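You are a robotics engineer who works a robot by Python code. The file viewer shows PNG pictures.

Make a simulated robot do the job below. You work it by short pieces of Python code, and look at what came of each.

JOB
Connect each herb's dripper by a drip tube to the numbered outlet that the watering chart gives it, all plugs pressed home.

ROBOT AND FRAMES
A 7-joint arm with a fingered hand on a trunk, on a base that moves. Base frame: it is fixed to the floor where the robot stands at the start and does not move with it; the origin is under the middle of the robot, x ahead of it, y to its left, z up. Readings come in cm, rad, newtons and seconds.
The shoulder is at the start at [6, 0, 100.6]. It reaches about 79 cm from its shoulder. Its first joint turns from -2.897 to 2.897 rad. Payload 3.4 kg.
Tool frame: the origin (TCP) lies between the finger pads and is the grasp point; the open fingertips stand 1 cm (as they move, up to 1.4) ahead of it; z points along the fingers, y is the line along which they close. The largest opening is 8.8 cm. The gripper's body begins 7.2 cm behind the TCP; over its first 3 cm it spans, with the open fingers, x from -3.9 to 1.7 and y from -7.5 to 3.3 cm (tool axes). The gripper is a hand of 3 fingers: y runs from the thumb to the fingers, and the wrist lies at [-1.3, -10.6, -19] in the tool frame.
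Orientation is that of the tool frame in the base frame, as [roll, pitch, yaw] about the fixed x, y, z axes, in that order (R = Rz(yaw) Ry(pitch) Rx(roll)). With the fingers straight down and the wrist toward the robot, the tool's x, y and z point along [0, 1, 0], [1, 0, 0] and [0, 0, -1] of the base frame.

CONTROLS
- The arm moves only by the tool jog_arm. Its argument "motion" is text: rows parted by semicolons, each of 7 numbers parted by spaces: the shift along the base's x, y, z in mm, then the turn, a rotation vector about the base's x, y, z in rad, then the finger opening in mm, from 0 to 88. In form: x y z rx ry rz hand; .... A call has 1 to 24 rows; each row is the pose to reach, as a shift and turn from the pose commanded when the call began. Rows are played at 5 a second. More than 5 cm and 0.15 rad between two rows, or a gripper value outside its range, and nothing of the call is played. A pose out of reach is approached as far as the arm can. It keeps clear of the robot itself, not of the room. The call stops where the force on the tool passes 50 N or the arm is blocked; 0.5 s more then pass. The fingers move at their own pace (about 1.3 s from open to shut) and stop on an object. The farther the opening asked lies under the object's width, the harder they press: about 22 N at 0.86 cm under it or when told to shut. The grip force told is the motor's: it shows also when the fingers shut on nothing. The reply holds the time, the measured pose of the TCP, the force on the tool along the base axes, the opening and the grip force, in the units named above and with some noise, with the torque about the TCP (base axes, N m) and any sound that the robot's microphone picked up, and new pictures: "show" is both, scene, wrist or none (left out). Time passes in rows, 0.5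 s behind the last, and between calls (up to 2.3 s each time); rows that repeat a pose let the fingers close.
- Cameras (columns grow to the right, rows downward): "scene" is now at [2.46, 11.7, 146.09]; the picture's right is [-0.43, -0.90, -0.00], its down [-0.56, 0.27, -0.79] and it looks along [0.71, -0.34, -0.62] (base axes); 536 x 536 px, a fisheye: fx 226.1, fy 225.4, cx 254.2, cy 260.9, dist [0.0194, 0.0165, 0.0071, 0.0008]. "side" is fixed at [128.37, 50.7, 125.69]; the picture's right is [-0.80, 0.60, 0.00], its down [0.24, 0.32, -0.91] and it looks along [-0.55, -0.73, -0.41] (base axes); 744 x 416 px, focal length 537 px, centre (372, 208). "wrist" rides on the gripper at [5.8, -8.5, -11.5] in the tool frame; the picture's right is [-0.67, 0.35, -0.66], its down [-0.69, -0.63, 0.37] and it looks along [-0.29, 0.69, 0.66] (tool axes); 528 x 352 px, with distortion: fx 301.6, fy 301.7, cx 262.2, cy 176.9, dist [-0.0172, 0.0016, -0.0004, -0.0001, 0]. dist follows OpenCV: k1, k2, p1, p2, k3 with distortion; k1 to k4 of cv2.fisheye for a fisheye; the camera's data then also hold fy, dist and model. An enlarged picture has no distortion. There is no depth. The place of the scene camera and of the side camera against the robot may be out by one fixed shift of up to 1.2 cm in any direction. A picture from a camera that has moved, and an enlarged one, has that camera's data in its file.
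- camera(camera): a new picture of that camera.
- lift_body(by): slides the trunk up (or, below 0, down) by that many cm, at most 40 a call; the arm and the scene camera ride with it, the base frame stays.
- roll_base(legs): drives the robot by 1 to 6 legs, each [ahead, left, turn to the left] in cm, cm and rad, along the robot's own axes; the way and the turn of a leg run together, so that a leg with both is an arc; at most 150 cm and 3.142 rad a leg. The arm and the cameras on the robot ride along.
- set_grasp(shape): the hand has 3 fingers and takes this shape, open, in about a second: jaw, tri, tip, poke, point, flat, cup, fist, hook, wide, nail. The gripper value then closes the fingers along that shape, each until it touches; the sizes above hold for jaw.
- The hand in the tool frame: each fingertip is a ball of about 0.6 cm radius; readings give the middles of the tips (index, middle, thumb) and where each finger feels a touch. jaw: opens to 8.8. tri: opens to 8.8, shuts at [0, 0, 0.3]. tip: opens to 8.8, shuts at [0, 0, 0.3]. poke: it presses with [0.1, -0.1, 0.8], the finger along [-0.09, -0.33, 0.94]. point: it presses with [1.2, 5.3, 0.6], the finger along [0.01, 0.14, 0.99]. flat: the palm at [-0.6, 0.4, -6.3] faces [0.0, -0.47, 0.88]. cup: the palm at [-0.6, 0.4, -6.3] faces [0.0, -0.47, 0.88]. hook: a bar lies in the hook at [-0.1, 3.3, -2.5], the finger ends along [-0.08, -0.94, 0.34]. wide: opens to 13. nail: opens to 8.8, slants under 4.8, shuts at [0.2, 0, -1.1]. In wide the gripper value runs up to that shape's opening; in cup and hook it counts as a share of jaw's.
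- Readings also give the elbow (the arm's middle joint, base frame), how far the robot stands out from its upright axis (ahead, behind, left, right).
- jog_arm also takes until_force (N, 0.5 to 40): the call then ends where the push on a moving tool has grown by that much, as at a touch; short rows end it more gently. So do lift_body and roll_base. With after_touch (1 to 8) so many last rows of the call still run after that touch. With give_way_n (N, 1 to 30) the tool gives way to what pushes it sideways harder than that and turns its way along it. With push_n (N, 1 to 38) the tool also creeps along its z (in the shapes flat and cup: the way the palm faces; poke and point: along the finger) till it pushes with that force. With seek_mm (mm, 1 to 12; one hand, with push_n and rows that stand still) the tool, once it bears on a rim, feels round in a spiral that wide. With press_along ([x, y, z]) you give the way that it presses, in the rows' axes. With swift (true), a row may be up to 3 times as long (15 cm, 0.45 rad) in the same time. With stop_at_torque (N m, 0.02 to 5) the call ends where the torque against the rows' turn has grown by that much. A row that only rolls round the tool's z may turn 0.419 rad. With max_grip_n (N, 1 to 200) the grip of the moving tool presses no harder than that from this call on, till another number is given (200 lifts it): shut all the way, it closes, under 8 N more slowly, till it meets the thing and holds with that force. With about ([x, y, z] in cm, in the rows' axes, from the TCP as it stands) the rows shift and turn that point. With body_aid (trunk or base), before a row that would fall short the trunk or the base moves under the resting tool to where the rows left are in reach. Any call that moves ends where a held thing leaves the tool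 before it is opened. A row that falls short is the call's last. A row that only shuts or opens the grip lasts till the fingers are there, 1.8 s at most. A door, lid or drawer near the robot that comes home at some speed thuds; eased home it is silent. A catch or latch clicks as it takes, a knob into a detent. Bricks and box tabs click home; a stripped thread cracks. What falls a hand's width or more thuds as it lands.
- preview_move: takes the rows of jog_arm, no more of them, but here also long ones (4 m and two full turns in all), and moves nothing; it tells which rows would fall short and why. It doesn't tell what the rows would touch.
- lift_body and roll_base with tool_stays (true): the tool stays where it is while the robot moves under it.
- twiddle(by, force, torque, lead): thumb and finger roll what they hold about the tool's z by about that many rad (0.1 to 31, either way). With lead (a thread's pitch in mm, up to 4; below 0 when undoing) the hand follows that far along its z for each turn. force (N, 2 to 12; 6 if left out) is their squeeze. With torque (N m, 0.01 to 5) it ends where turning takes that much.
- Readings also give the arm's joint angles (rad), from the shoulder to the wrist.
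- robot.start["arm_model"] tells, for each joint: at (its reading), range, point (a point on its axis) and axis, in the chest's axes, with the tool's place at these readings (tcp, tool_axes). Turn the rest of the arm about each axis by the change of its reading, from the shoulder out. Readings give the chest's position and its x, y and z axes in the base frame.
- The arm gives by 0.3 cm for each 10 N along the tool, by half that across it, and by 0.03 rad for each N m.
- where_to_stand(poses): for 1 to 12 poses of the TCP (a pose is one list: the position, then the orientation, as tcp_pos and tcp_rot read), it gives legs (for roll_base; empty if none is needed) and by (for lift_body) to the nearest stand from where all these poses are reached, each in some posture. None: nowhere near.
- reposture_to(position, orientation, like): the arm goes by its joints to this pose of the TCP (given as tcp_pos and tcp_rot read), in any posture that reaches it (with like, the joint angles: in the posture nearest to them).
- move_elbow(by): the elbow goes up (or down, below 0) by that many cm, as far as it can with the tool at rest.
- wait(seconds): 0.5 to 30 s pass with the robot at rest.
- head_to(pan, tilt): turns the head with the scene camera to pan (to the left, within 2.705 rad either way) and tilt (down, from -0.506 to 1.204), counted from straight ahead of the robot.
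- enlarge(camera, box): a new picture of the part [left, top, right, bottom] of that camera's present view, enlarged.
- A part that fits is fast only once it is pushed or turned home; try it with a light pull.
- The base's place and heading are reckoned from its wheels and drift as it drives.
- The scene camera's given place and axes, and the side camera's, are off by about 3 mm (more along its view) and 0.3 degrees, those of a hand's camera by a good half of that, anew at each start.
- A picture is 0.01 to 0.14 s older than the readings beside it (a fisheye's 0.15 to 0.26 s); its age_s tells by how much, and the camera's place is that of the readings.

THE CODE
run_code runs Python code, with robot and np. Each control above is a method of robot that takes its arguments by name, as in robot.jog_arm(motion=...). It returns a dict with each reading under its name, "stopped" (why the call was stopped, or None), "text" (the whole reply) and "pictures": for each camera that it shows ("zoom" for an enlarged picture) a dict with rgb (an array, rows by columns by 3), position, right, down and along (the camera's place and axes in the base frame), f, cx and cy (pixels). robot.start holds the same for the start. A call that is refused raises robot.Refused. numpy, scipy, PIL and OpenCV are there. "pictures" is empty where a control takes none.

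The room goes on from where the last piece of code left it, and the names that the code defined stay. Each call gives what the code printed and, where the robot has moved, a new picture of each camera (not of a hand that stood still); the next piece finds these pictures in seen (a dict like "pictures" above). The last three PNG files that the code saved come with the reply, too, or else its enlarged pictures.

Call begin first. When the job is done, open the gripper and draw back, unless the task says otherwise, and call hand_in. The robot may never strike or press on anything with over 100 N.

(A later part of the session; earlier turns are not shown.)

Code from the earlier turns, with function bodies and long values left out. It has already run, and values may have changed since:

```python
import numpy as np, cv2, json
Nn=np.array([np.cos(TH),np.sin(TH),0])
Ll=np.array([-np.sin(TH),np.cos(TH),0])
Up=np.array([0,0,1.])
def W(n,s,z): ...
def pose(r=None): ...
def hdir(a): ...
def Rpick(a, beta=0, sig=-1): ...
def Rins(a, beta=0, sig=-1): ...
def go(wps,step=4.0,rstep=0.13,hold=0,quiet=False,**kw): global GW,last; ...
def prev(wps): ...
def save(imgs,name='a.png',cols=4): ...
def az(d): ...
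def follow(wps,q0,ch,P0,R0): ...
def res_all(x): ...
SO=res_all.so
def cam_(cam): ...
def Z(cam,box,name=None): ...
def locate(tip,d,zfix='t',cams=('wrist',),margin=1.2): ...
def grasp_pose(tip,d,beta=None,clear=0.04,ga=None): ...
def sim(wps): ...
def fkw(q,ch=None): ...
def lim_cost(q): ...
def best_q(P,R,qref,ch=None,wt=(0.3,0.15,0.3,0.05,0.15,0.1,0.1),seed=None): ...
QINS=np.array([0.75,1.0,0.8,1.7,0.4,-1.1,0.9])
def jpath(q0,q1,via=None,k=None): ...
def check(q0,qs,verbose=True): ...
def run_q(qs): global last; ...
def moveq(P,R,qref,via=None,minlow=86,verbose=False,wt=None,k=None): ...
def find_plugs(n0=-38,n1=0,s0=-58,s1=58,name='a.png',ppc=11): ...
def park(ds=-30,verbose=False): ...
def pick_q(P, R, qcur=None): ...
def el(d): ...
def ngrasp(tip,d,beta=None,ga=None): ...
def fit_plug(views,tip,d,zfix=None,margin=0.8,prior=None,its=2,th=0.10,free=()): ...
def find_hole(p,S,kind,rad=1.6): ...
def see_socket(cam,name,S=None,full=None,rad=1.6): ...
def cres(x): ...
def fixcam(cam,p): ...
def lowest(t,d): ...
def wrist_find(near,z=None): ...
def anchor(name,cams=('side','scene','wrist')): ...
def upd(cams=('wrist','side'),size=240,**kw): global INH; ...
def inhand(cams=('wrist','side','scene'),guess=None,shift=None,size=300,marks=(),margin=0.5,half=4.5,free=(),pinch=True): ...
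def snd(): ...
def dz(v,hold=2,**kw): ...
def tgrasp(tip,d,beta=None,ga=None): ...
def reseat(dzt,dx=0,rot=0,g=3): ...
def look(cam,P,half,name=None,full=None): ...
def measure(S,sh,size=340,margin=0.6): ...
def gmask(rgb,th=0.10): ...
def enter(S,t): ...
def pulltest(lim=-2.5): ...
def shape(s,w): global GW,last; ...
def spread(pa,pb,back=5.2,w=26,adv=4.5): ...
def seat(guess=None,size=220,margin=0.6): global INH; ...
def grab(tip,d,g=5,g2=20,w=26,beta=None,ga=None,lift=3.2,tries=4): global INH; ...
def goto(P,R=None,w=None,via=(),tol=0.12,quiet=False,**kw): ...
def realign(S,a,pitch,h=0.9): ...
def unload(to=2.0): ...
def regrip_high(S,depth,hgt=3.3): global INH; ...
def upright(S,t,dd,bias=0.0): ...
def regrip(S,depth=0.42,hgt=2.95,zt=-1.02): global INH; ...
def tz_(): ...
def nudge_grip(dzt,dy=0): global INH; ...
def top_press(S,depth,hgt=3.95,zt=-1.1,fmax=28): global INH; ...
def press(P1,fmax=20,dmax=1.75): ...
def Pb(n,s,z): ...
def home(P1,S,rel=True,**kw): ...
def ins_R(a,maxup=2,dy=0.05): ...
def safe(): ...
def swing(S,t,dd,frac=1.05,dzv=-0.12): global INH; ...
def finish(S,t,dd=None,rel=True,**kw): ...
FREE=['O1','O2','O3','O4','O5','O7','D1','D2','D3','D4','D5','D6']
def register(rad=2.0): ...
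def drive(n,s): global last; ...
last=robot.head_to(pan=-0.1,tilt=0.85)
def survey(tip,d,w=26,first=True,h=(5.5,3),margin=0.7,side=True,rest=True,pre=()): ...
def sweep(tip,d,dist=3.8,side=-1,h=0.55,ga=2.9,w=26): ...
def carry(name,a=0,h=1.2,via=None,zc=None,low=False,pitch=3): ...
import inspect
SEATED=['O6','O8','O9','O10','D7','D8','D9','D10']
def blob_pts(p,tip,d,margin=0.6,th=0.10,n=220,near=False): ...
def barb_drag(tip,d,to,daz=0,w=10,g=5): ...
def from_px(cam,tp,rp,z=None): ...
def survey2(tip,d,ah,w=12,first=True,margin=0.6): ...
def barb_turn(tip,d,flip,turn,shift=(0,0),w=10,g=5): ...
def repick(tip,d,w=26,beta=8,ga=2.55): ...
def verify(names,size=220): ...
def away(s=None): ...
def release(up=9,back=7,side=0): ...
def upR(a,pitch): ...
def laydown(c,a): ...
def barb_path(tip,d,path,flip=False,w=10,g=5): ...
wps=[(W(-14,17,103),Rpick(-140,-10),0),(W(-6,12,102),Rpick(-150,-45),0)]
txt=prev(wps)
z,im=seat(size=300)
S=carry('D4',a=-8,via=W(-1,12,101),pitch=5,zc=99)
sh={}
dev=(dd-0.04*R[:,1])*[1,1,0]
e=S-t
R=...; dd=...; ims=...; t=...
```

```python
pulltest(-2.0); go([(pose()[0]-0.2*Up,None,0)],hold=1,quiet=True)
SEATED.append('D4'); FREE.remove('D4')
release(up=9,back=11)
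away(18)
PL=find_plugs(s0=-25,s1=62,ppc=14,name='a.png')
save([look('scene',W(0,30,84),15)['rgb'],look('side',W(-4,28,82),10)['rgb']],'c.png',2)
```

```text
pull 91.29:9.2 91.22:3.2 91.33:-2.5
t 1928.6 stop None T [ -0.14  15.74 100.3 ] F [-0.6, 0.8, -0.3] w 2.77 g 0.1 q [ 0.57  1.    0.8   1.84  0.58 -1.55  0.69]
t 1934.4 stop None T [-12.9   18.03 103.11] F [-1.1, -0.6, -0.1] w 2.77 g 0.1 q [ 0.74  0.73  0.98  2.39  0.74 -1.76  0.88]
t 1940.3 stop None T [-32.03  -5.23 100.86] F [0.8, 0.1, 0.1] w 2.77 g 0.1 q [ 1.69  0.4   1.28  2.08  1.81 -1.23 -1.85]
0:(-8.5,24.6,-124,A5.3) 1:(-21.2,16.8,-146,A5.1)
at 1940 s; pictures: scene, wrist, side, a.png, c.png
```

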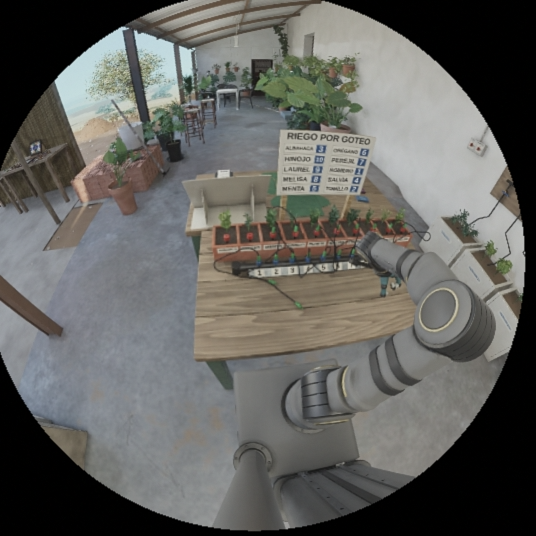

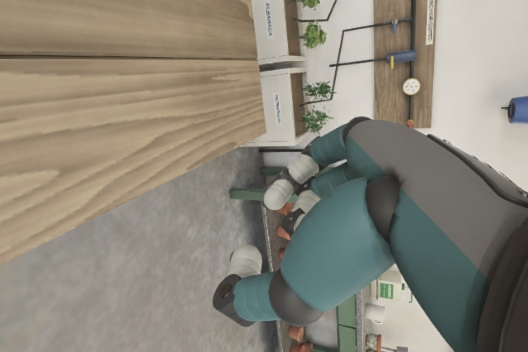

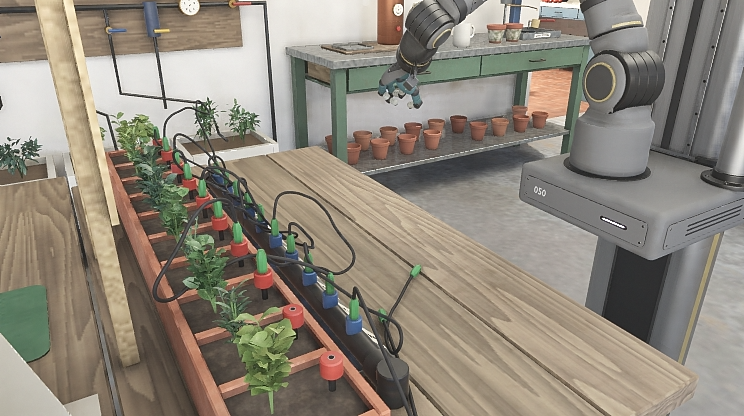

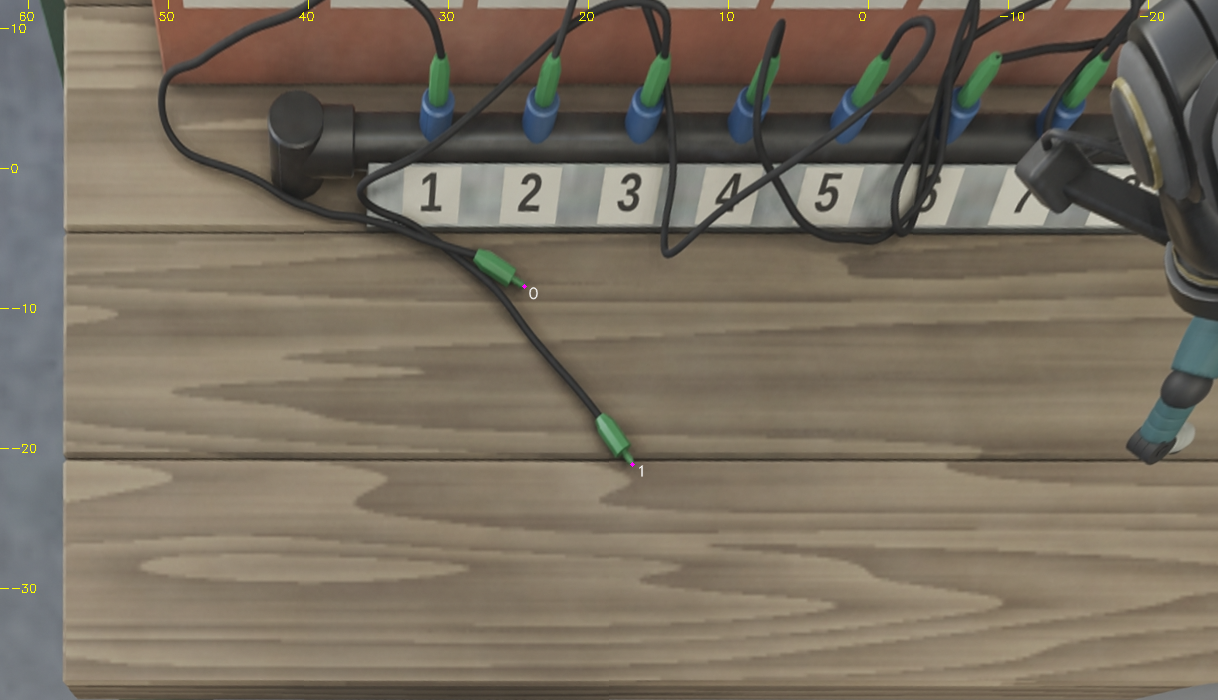

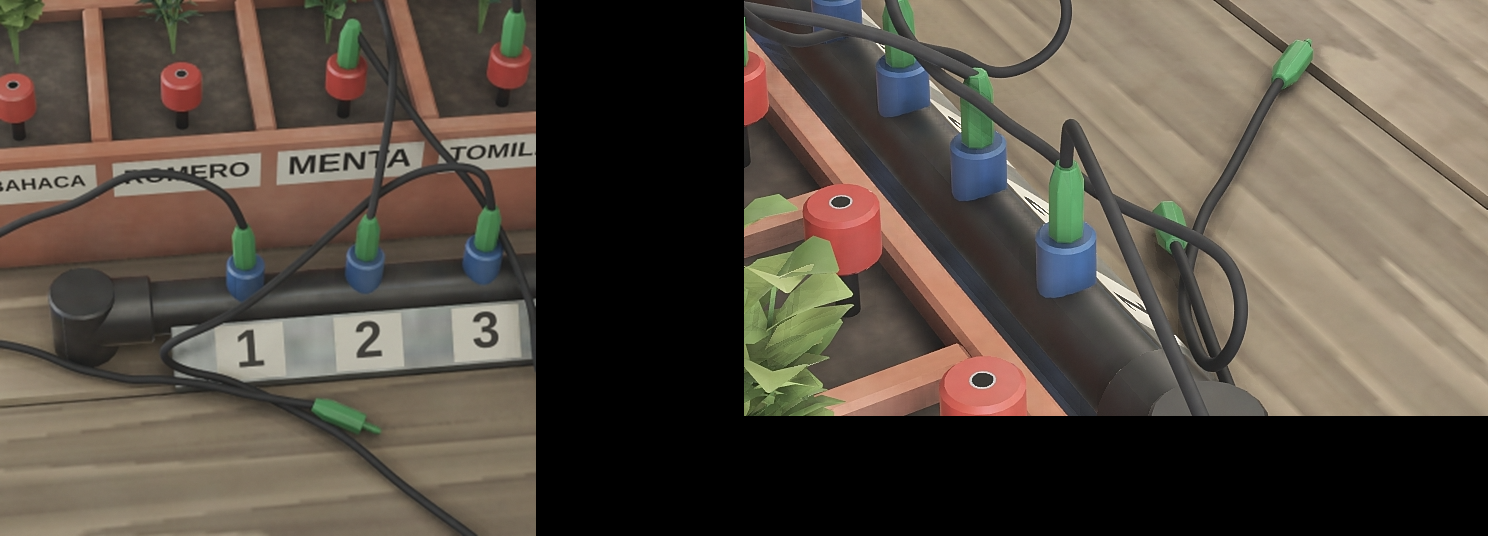

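```python
for nm,a in (('D1',20),('D1',12),('D2',10)):
    print(nm,a,best_q(W(*SO[nm])+1.2*hdir(a)+1*Up,Rins(a,6),QINS)[:2])
tip,d=PL[1]
tip,d,ims=survey2(tip,d,az(d),first=True)
tip10,d10,ims2=barb_path(tip,d,[(-23.5,20,-152),(-25.5,24.5,-162),(-27,29.5,-172),(-28,35,-182)])
save(ims,'b.png',4); save([look('side',W(-10,28,80),9)['rgb']],'a.png',3)
```

```text
D1 20 (array([-0.03,  1.56,  0.89,  0.98,  0.3 , -1.2 ,  0.48]), 0.00032970094691407633)
D1 12 (array([-0.21,  1.57,  0.76,  0.78,  0.55, -1.24,  0.47]), 0.0005850201987658283)
D2 10 (array([ 0.13,  1.5 ,  0.86,  1.11,  0.34, -1.29,  0.52]), 0.0010311971603976671)
t 1943.3 stop None T [-21.03  17.05  89.66] F [0.1, 0.9, 0.1] w 2.77 g 0.1 q [ 0.78  0.35  0.82  2.34  1.66 -0.75 -0.95]
fit 0.018 tip [-21.04  16.88  78.65] az -145.0 el -0.1
z -0.1699999999999875 [[0.54, 0.85, -0.39], None, None]
0.24 [[0.32, 0.19, -1.09], None, [0.22, -0.33, -1.27]]
t 1960.3 stop None T [-27.88  35.    78.03] F [-0.1, -0.1, 0.6] w 0.16 g 5.6 q [ 0.15  1.08  0.84  2.01  1.84 -1.4   0.01] touch: [[0.29, 0.18, -1.13], -, [0.26, -0.24, -1.12]]
at 1963 s; pictures: scene, wrist, side, b.png, a.png
```

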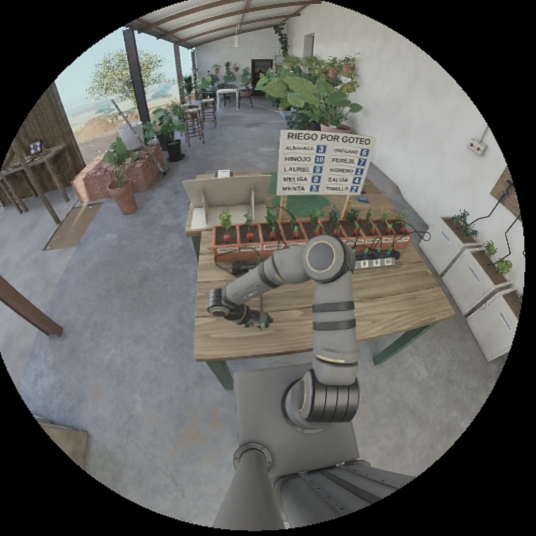

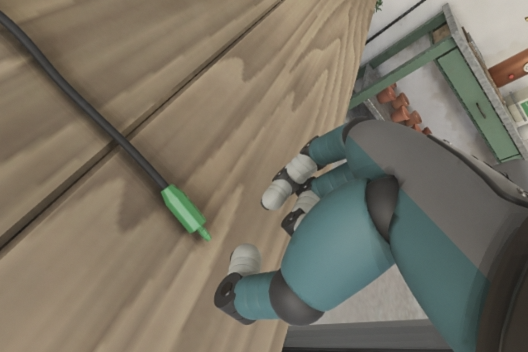

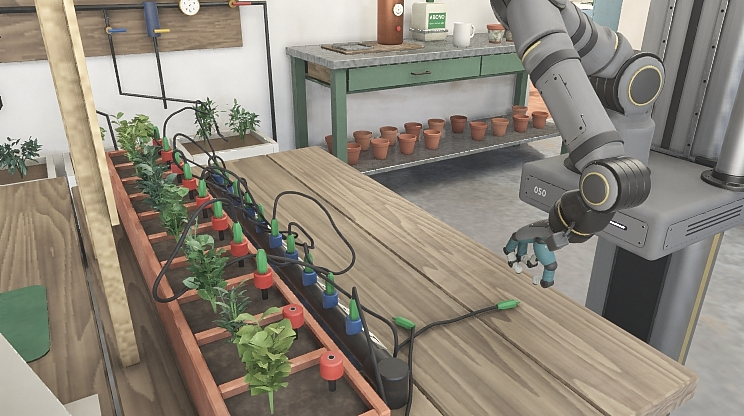

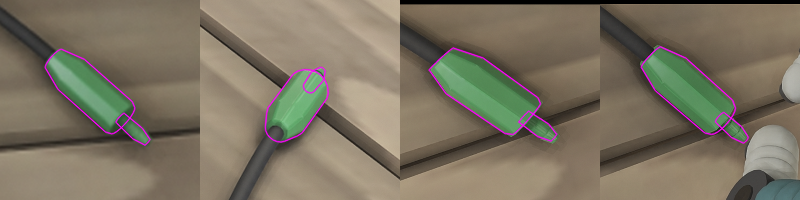

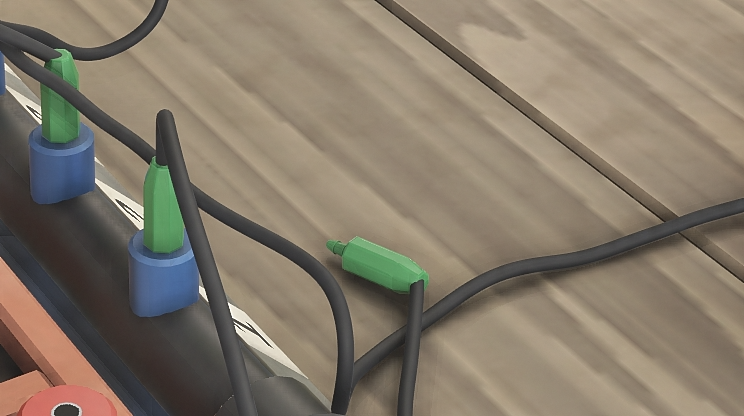

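```python
P,R=pose(); go([(P+8*Up,R,26)],quiet=True); safe(); park()
PL=find_plugs(s0=5,s1=62,ppc=18,name='a.png')
```

```text
t 1968.2 stop None T [-32.09  -5.37 100.96] F [-0.1, 0.7, 0.1] w 2.54 g 0.1 q [ 1.7   0.41  1.29  2.08  1.8  -1.23 -1.86]
0:(-8.6,27.3,-74,A5.1) 1:(-28.0,34.1,168,A4.4)
at 1968 s; pictures: scene, wrist, side, a.png
```

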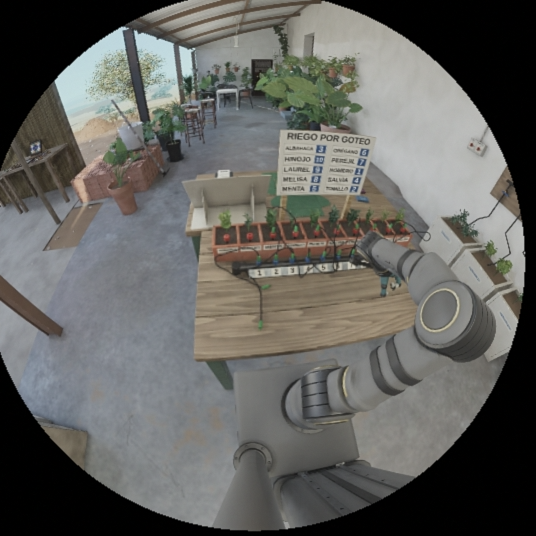

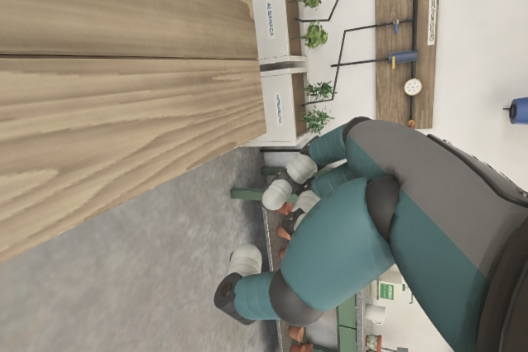

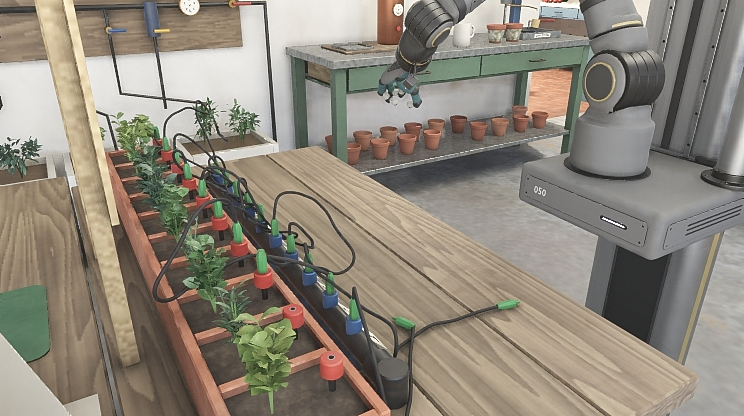

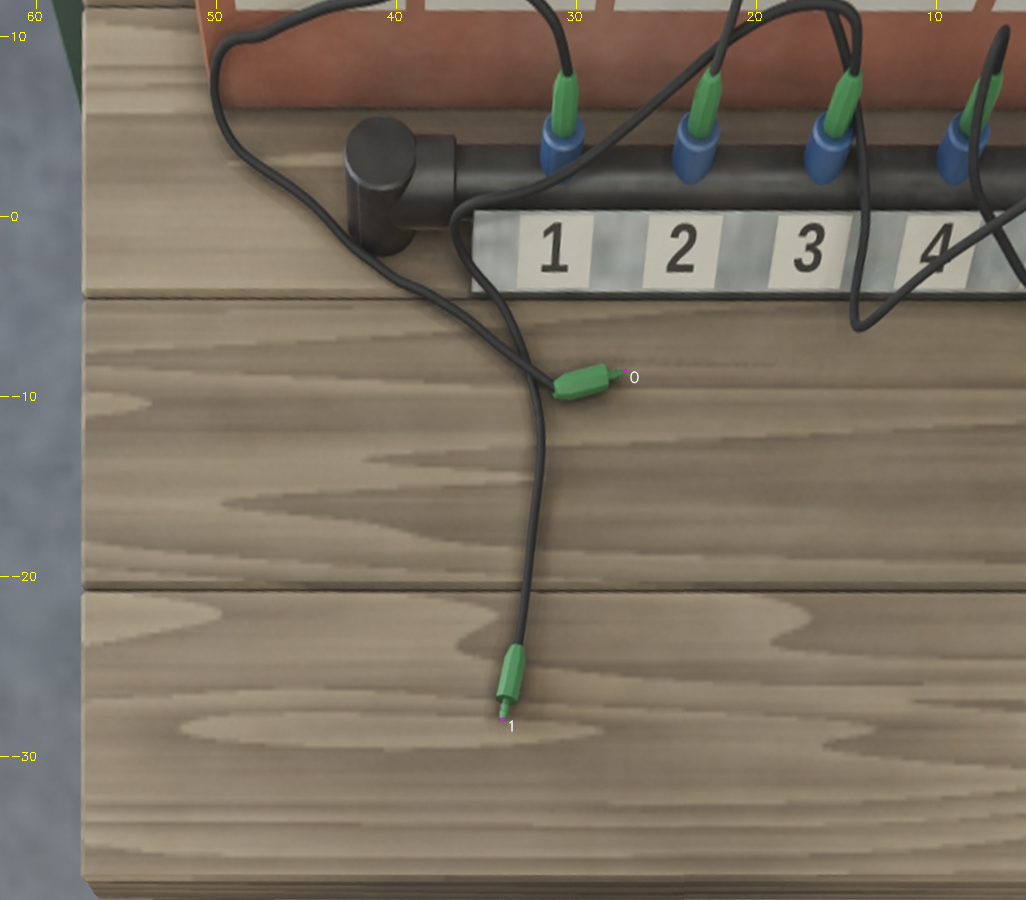

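```python
tip,d=PL[0]; tip10,d10=PL[1]
tip,d,ims=survey(tip,d,first=True,w=23,margin=0.7,off=(2.5,4))
if survey.err<0.032: ims+=grab(tip,d,w=23,beta=9,ga=2.55)
save(ims,'a.png',4)
q0=np.array(last['joint angles']); Ra=Rpick(170,0); Pa=W(-20,31,100); q1,e,c=best_q(Pa,Ra,np.array([0.16,0.3,0.6,2.0,2.2,-1.3,-0.7])); print(q0,q1,e)
qs=jpath(q0,q1,W(-15,30,92),k=int(np.ceil(np.abs(q1-q0).max()/0.35))); check(q0,qs)
```

```text
t 1971.3 stop None T [-9.09 29.47 89.47] F [0.0, 0.3, -0.2] w 2.54 g 0.1 q [ 0.65  0.67  0.84  1.98  1.52 -0.35 -2.06]
fit 0.022 low -0.14 tip [-8.56 27.52 78.54] az -72.6 el -3.3
down True [-0.09  0.05  0.01] [0.5, 0.8, 1.9] [[0.6, 1.36, -0.45], None, None]
seat z -1.12 tipx -2.10 beta 7.5 fit 0.027 w 0.89 g 3.6 touch z [-1.14, None, -1.13]
seat z -1.08 tipx -2.22 beta 6.3 fit 0.029 w 0.57 g 20.1 touch z [-1.1, None, -1.15]
[ 0.63  0.96  0.78  1.92  0.97 -0.4  -1.69] [ 0.14  0.44  0.69  1.75  2.4  -1.57 -0.63] 0.0015155886076403595
   [ 0.54  0.76  0.81  2.03  1.27 -0.64 -1.48] tcp [-11.34  29.79  85.15] low 80.7 plugdir [-0.06 -1.    0.01] wr [-21.39  31.46 104.4 ] el [-38.52  17.02 126.19]
   [ 0.41  0.61  0.82  2.06  1.57 -0.89 -1.28] tcp [-13.62  30.02  89.24] low 85.0 plugdir [-0.43 -0.9   0.03] wr [-22.85  35.92 108.06] el [-40.24  20.48 128.95]
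   [ 0.29  0.52  0.8   2.    1.86 -1.14 -1.07] tcp [-15.83  30.3   93.08] low 89.0 plugdir [-0.76 -0.66 -0.01] wr [-22.99  39.48 111.48] el [-41.61  22.96 130.38]
   [ 0.2   0.47  0.76  1.89  2.14 -1.36 -0.85] tcp [-17.95  30.62  96.67] low 92.8 plugdir [-0.96 -0.27 -0.08] wr [-21.71  41.51 115.15] el [-42.5   24.44 131.06]
   [ 0.14  0.44  0.69  1.75  2.4  -1.57 -0.63] tcp [-20.  31. 100.] low 96.3 plugdir [-0.98  0.17 -0.11] wr [-19.41  41.65 118.99] el [-42.92  25.16 131.33]
at 1982 s; pictures: scene, wrist, side, a.png
```

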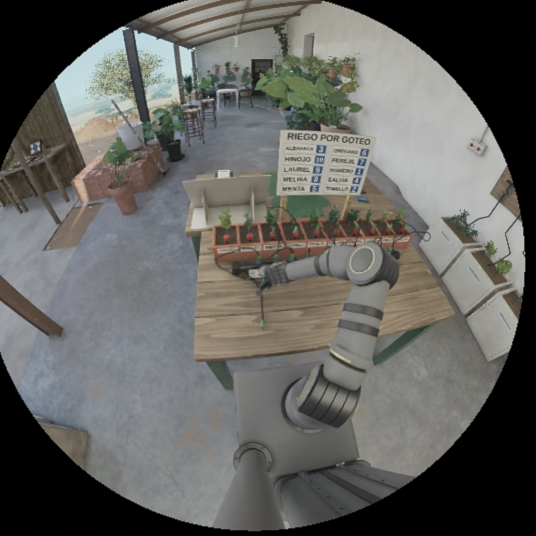

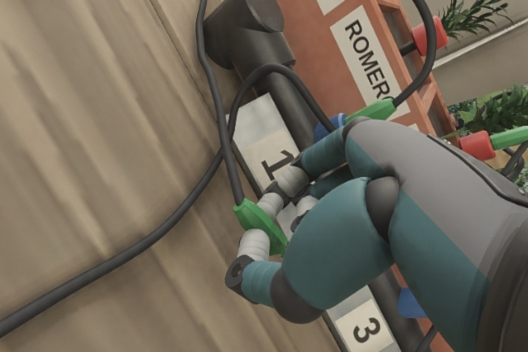

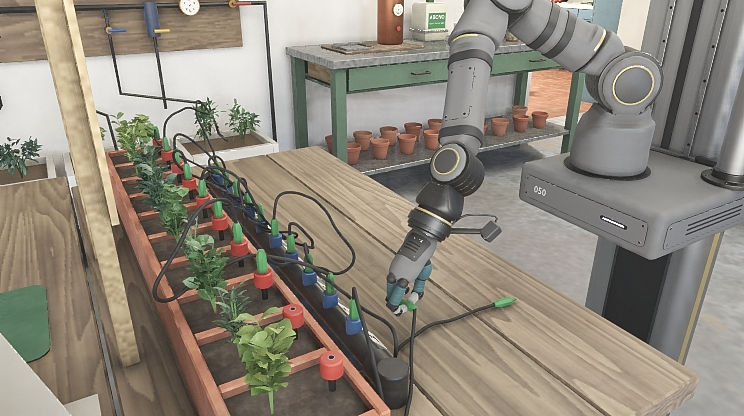

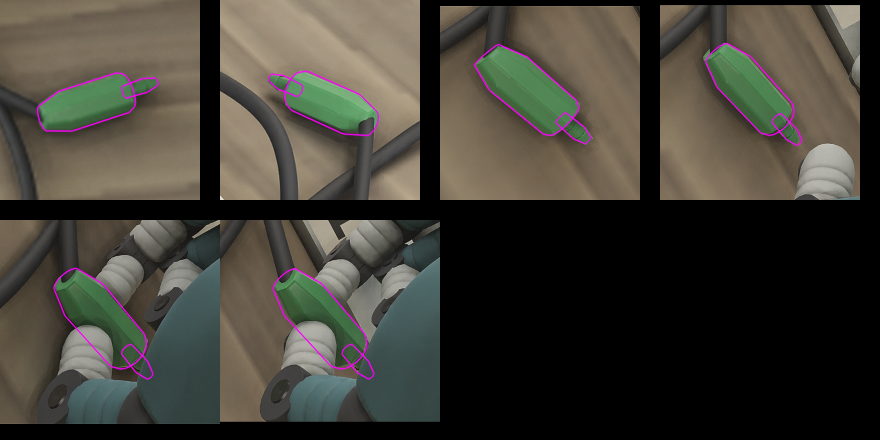

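```python
P,R=pose(); go([(P+2.5*Up-1.5*Nn,R,0)],step=1,quiet=True); safe()
q0=np.array(last['joint angles']); qs=jpath(q0,q1,W(-15,30,92),k=5); run_q(qs); safe()
z,im=seat(size=300); save([im,cam_('side')['rgb']],'a.png',2)
```

```text
t 1989.5 stop None T [-20.17  31.17  99.91] F [-0.3, -0.3, -0.6] w 0.57 g 19.9 q [ 0.14  0.45  0.69  1.75  2.4  -1.57 -0.63] touch: [[0.34, 0.33, -1.09], -, [0.16, -0.82, -1.18]]
seat z -1.07 tipx -2.07 beta 5.7 fit 0.028 w 0.57 g 19.9 touch z [-1.09, None, -1.18]
at 1990 s; pictures: scene, wrist, side, a.png
```

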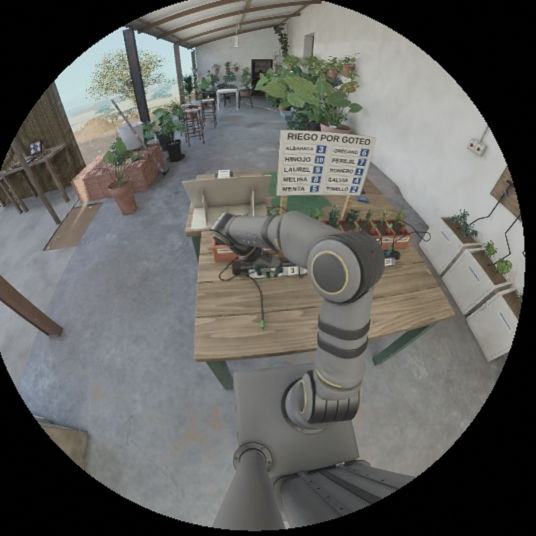

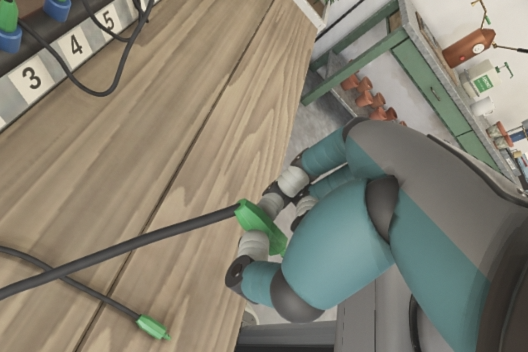

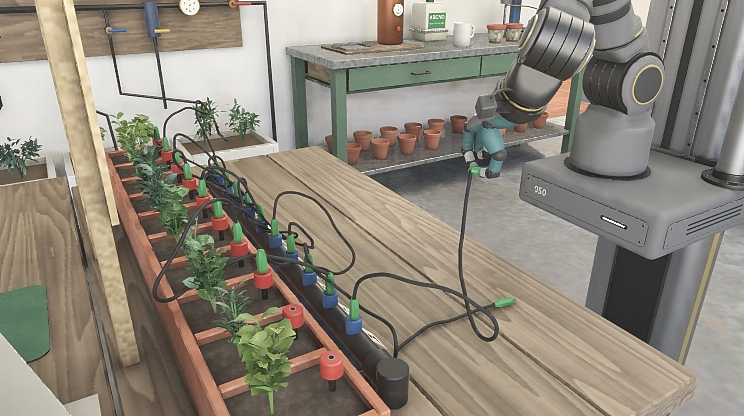

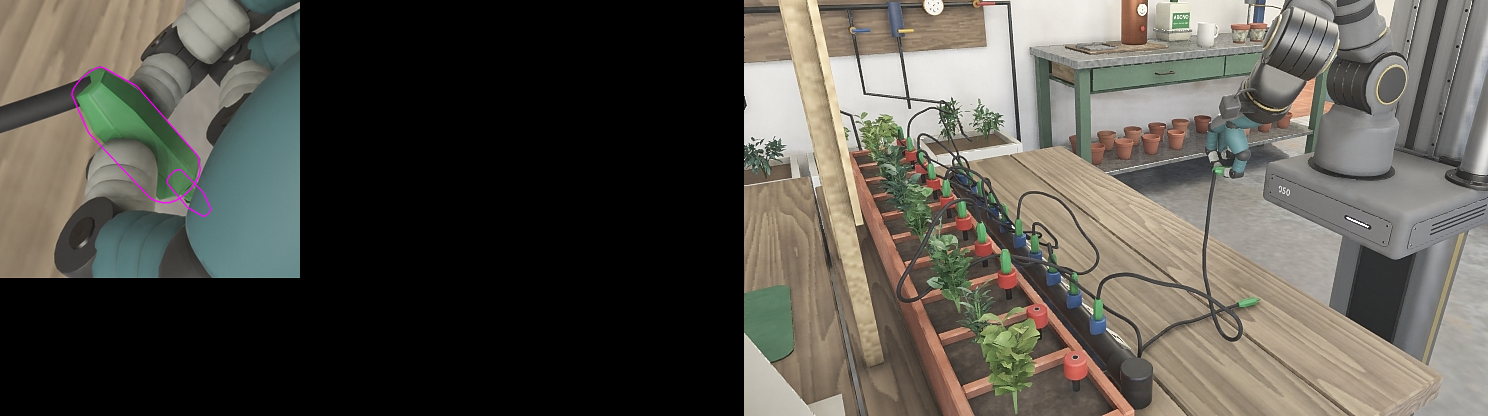

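```python
wps=[(W(-14,30,101),Rpick(-155,-20),0),(W(-6,30,101),Rpick(-155,-50),0)]
txt=prev(wps); print(txt[:200])
if 'every row' not in txt: raise RuntimeError('reach')
go(wps,step=1.5,rstep=0.08,hold=1); safe()
S=carry('D2',a=10,via=W(-1,30,100),pitch=6,zc=99)
sh={}
t,dd,ims=measure(S,sh); save(ims,'b.png',4); save([look('scene',S-3*Up-4*Nn+2*Ll,16)['rgb'],look('side',S-2*Up-6*Nn,11)['rgb']],'c.png',2)
```

```text
every row is in reach
fingertips at the last pose, as now bent (base frame): [[88.6, 0.4, 101.9], [85.0, 0.1, 103.5], [87.9, 2.1, 101.9]]
t 1994.6 stop None T [ -5.77  29.85 100.88] F [-0.1, 0.2, 0.2] w 0.57 g 20.1 q [ 0.28  0.32  0.56  2.14  1.15 -0.66  0.22] touch: [[0.34, 0.37, -1.21], -, [0.24, -0.82, -1.22]]
t 2000.4 stop None T [10.49 34.2  93.82] F [-0.2, 0.1, 0.3] w 0.42 g 19.9 q [-0.08  1.28  0.42  1.16  0.7  -1.2   0.71] touch: [[0.33, 0.42, -1.09], -, [0.11, -0.75, -1.18]]
inhand 0.045 ['wrist', 'side', 'scene'] tip_tool [-1.57 -0.26 -1.38] d_tool [-1.   -0.02  0.04] T [ 8.95 34.11 92.39] d [-0.05 -0.04 -1.  ]
   beta 2.3 at pinch [ 0.25 -0.22 -1.45] w 0.42 g 19.9 [[0.25, 0.71, -0.97], [0.11, -1.03, -1.19]]
   tip-hole [-0.48 -0.03  1.75]
at 2000 s; pictures: scene, wrist, side, b.png, c.png
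```

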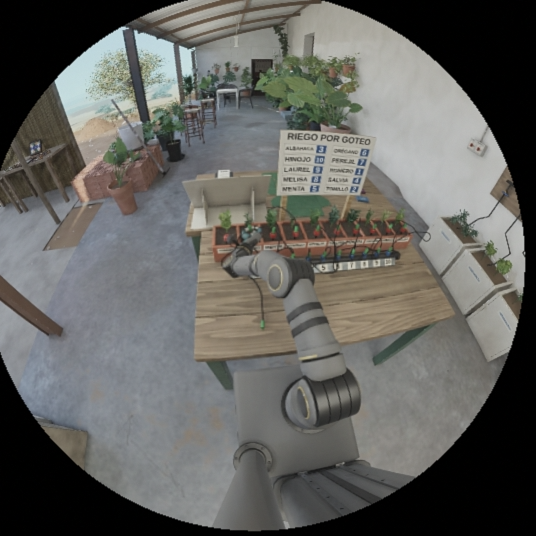

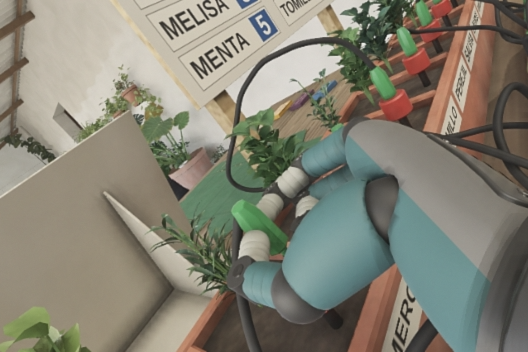

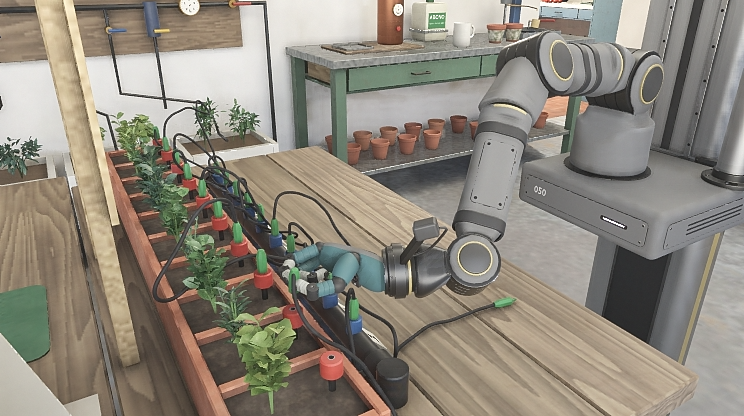

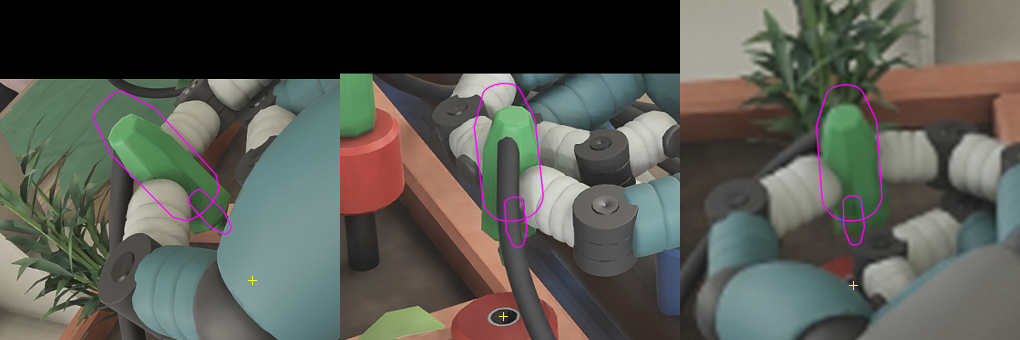

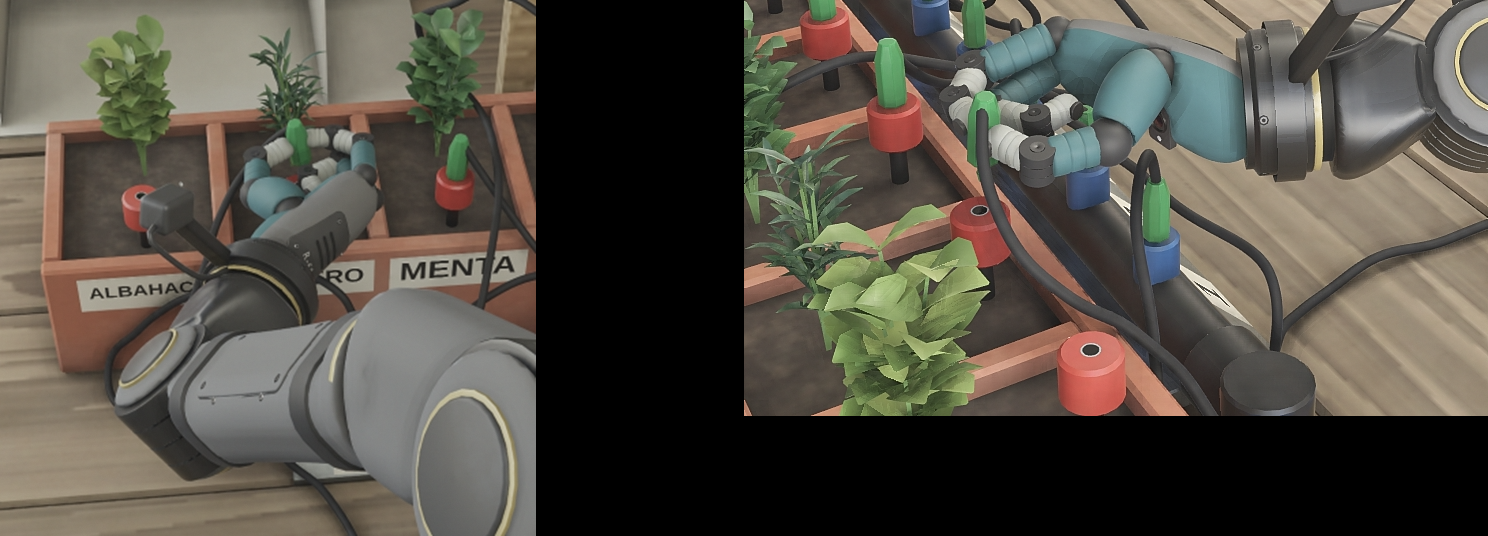

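```python
THG=0.13
exec(inspect.getsource(inhand).replace("th=0.13","th=THG"))
for THG in (0.18,0.24):
    INH=(np.array([-2.1,-0.15,-1.0]),np.array([-0.99,0.03,0.1]))
    t,dd,ims=measure(S,sh,margin=0.4); save(ims,'a.png' if THG<0.2 else 'b.png',3)
```

```text
inhand 0.031 ['wrist', 'side', 'scene'] tip_tool [-1.99  0.01 -1.23] d_tool [-0.99  0.08  0.09] T [ 9.11 33.85 91.97] d [ 0.02 -0.13 -0.99]
   beta 5.3 at pinch [ 0.25 -0.16 -1.44] w 0.42 g 19.9 [[0.25, 0.71, -0.97], [0.11, -1.03, -1.19]]
   tip-hole [-0.32 -0.29  1.33]
inhand 0.029 ['wrist', 'side', 'scene'] tip_tool [-2.06 -0.08 -1.22] d_tool [-0.99  0.05  0.1 ] T [ 9.1  33.94 91.89] d [ 0.02 -0.09 -1.  ]
   beta 5.7 at pinch [ 0.25 -0.19 -1.44] w 0.42 g 19.9 [[0.25, 0.71, -0.97], [0.11, -1.03, -1.19]]
   tip-hole [-0.33 -0.2   1.26]
at 2000 s; pictures: a.png, b.png
```

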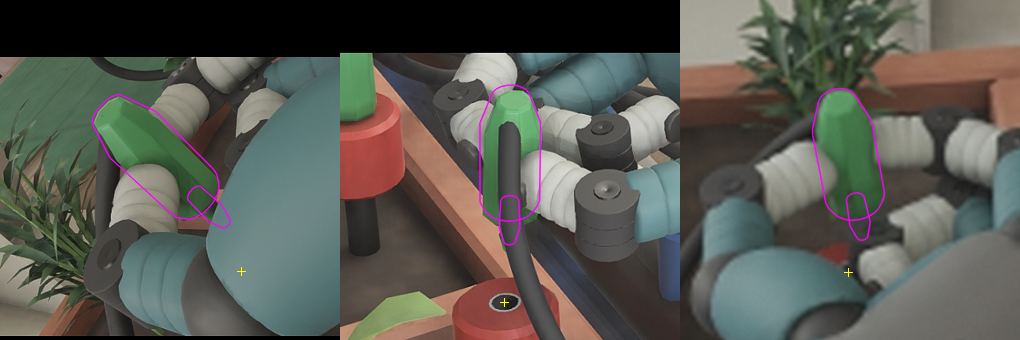

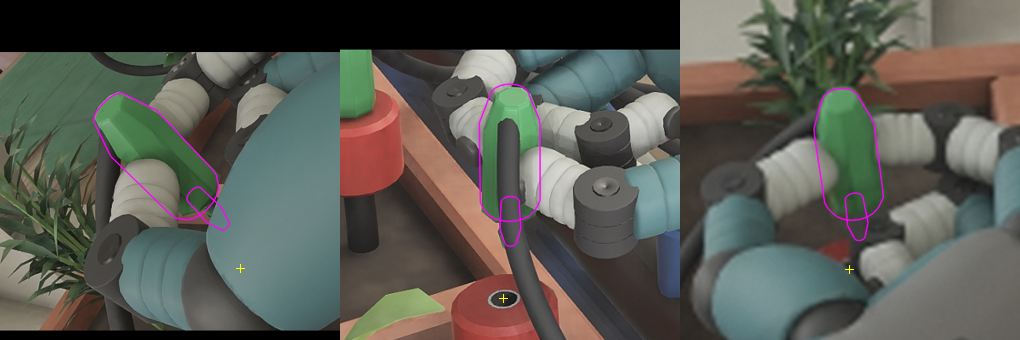

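```python
THG=0.22
t,dd,ims=realign(S,10,5); save(ims,'b.png',3)
im=finish(S,t,dd,rel=False)
save([look('scene',S-1*Up-3*Nn,11)['rgb'],look('side',S+0*Up-4*Nn,8)['rgb']],'a.png',2)
```

```text
inhand 0.031 ['wrist', 'side', 'scene'] tip_tool [-2.21 -0.08 -1.24] d_tool [-0.99  0.07  0.1 ] T [ 9.49 34.13 91.52] d [ 0.01 -0.07 -1.  ]
   beta 5.6 at pinch [ 0.25 -0.25 -1.48] w 0.42 g 20.0 [[0.25, 0.71, -0.97], [0.11, -1.03, -1.19]]
   tip-hole [ 0.06 -0.01  0.89]
entered depth 0.35 xy [-0.16 -0.15] [-0.1, -0.2, 4.1] 0.42 [[0.35, 0.43, -0.96], None, [0.22, -0.82, -1.18]] 
press 0.68:5.0 0.76:7.8 0.92:10.2 1.29:8.9heard: snap 1.34:12.2 1.59:15.7 F [0.24, 0.84, 15.68] 0.42 None
pull 91.35:8.7 91.56:0.1 91.60:-2.4
at 2012 s; pictures: scene, wrist, side, b.png, a.png
```

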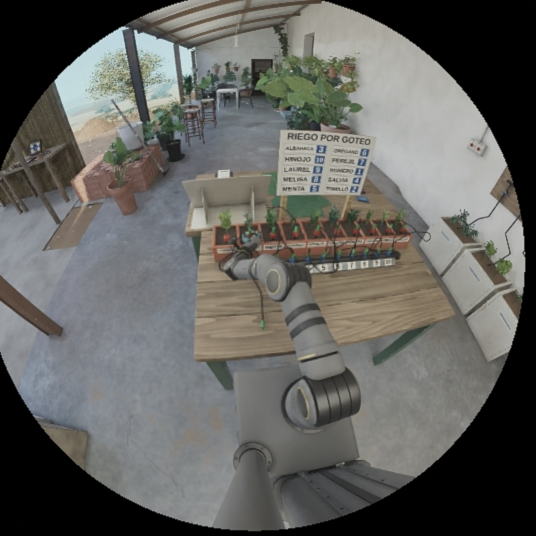

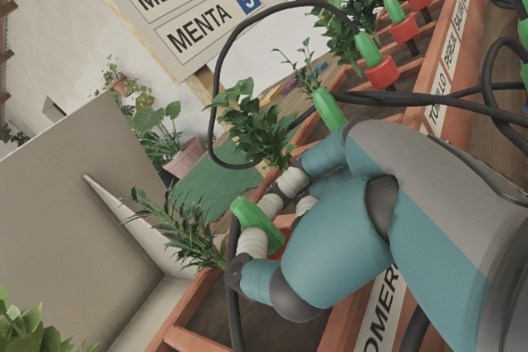

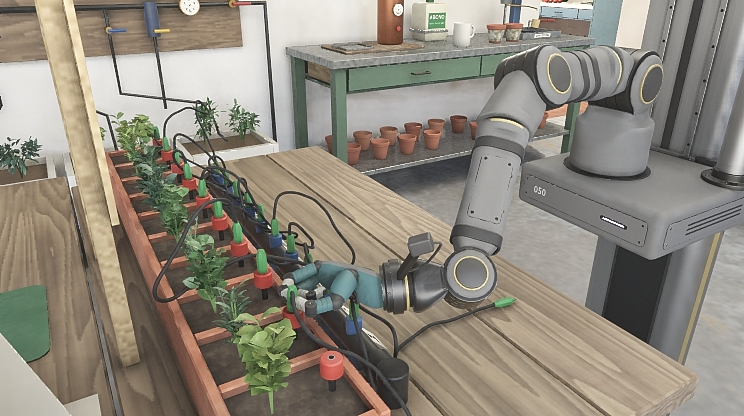

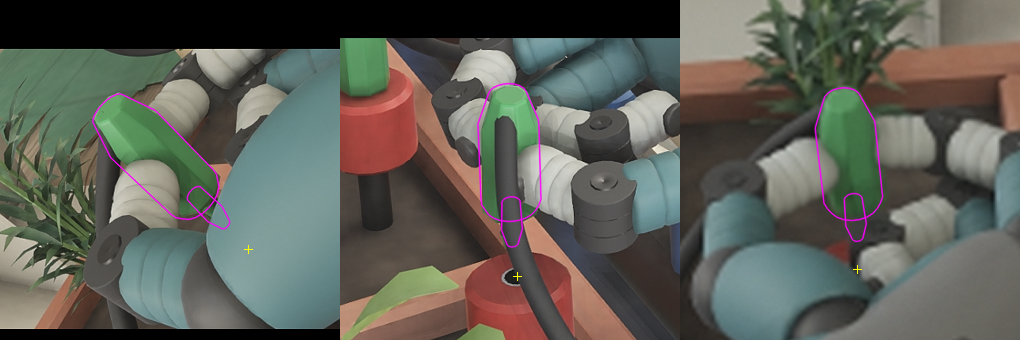

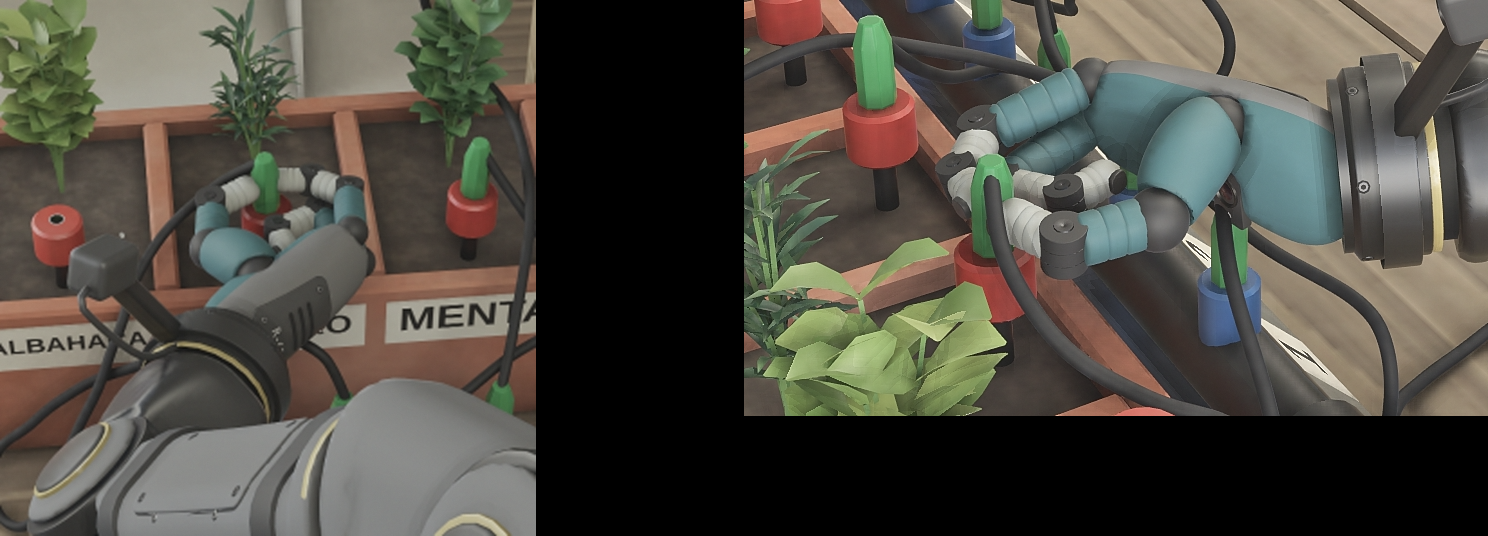

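```python
SEATED.append('D2'); FREE.remove('D2')
release(up=9,back=11)
away(30)
PL=find_plugs(s0=5,s1=62,ppc=18,name='a.png')
save([look('scene',W(2,36,86),15)['rgb'],look('side',W(2,33,88),10)['rgb']],'c.png',2)
```

```text
t 2019.9 stop None T [ -0.    32.31 100.45] F [-0.5, 0.2, -0.3] w 2.59 g 0.0 q [ 0.08  0.82  0.53  1.87  0.76 -1.37  0.87]
t 2025.8 stop None T [-13.08  30.07 103.  ] F [0.6, 0.4, 0.4] w 2.59 g 0.0 q [ 0.15  0.46  0.64  2.44  0.89 -1.49  1.09]
t 2033.2 stop None T [-32.23  -5.28 101.02] F [0.4, -0.4, -0.7] w 2.61 g 0.1 q [ 1.71  0.41  1.3   2.08  1.81 -1.23 -1.86]
0:(-28.0,33.2,171,A4.4)
at 2033 s; pictures: scene, wrist, side, a.png, c.png
```

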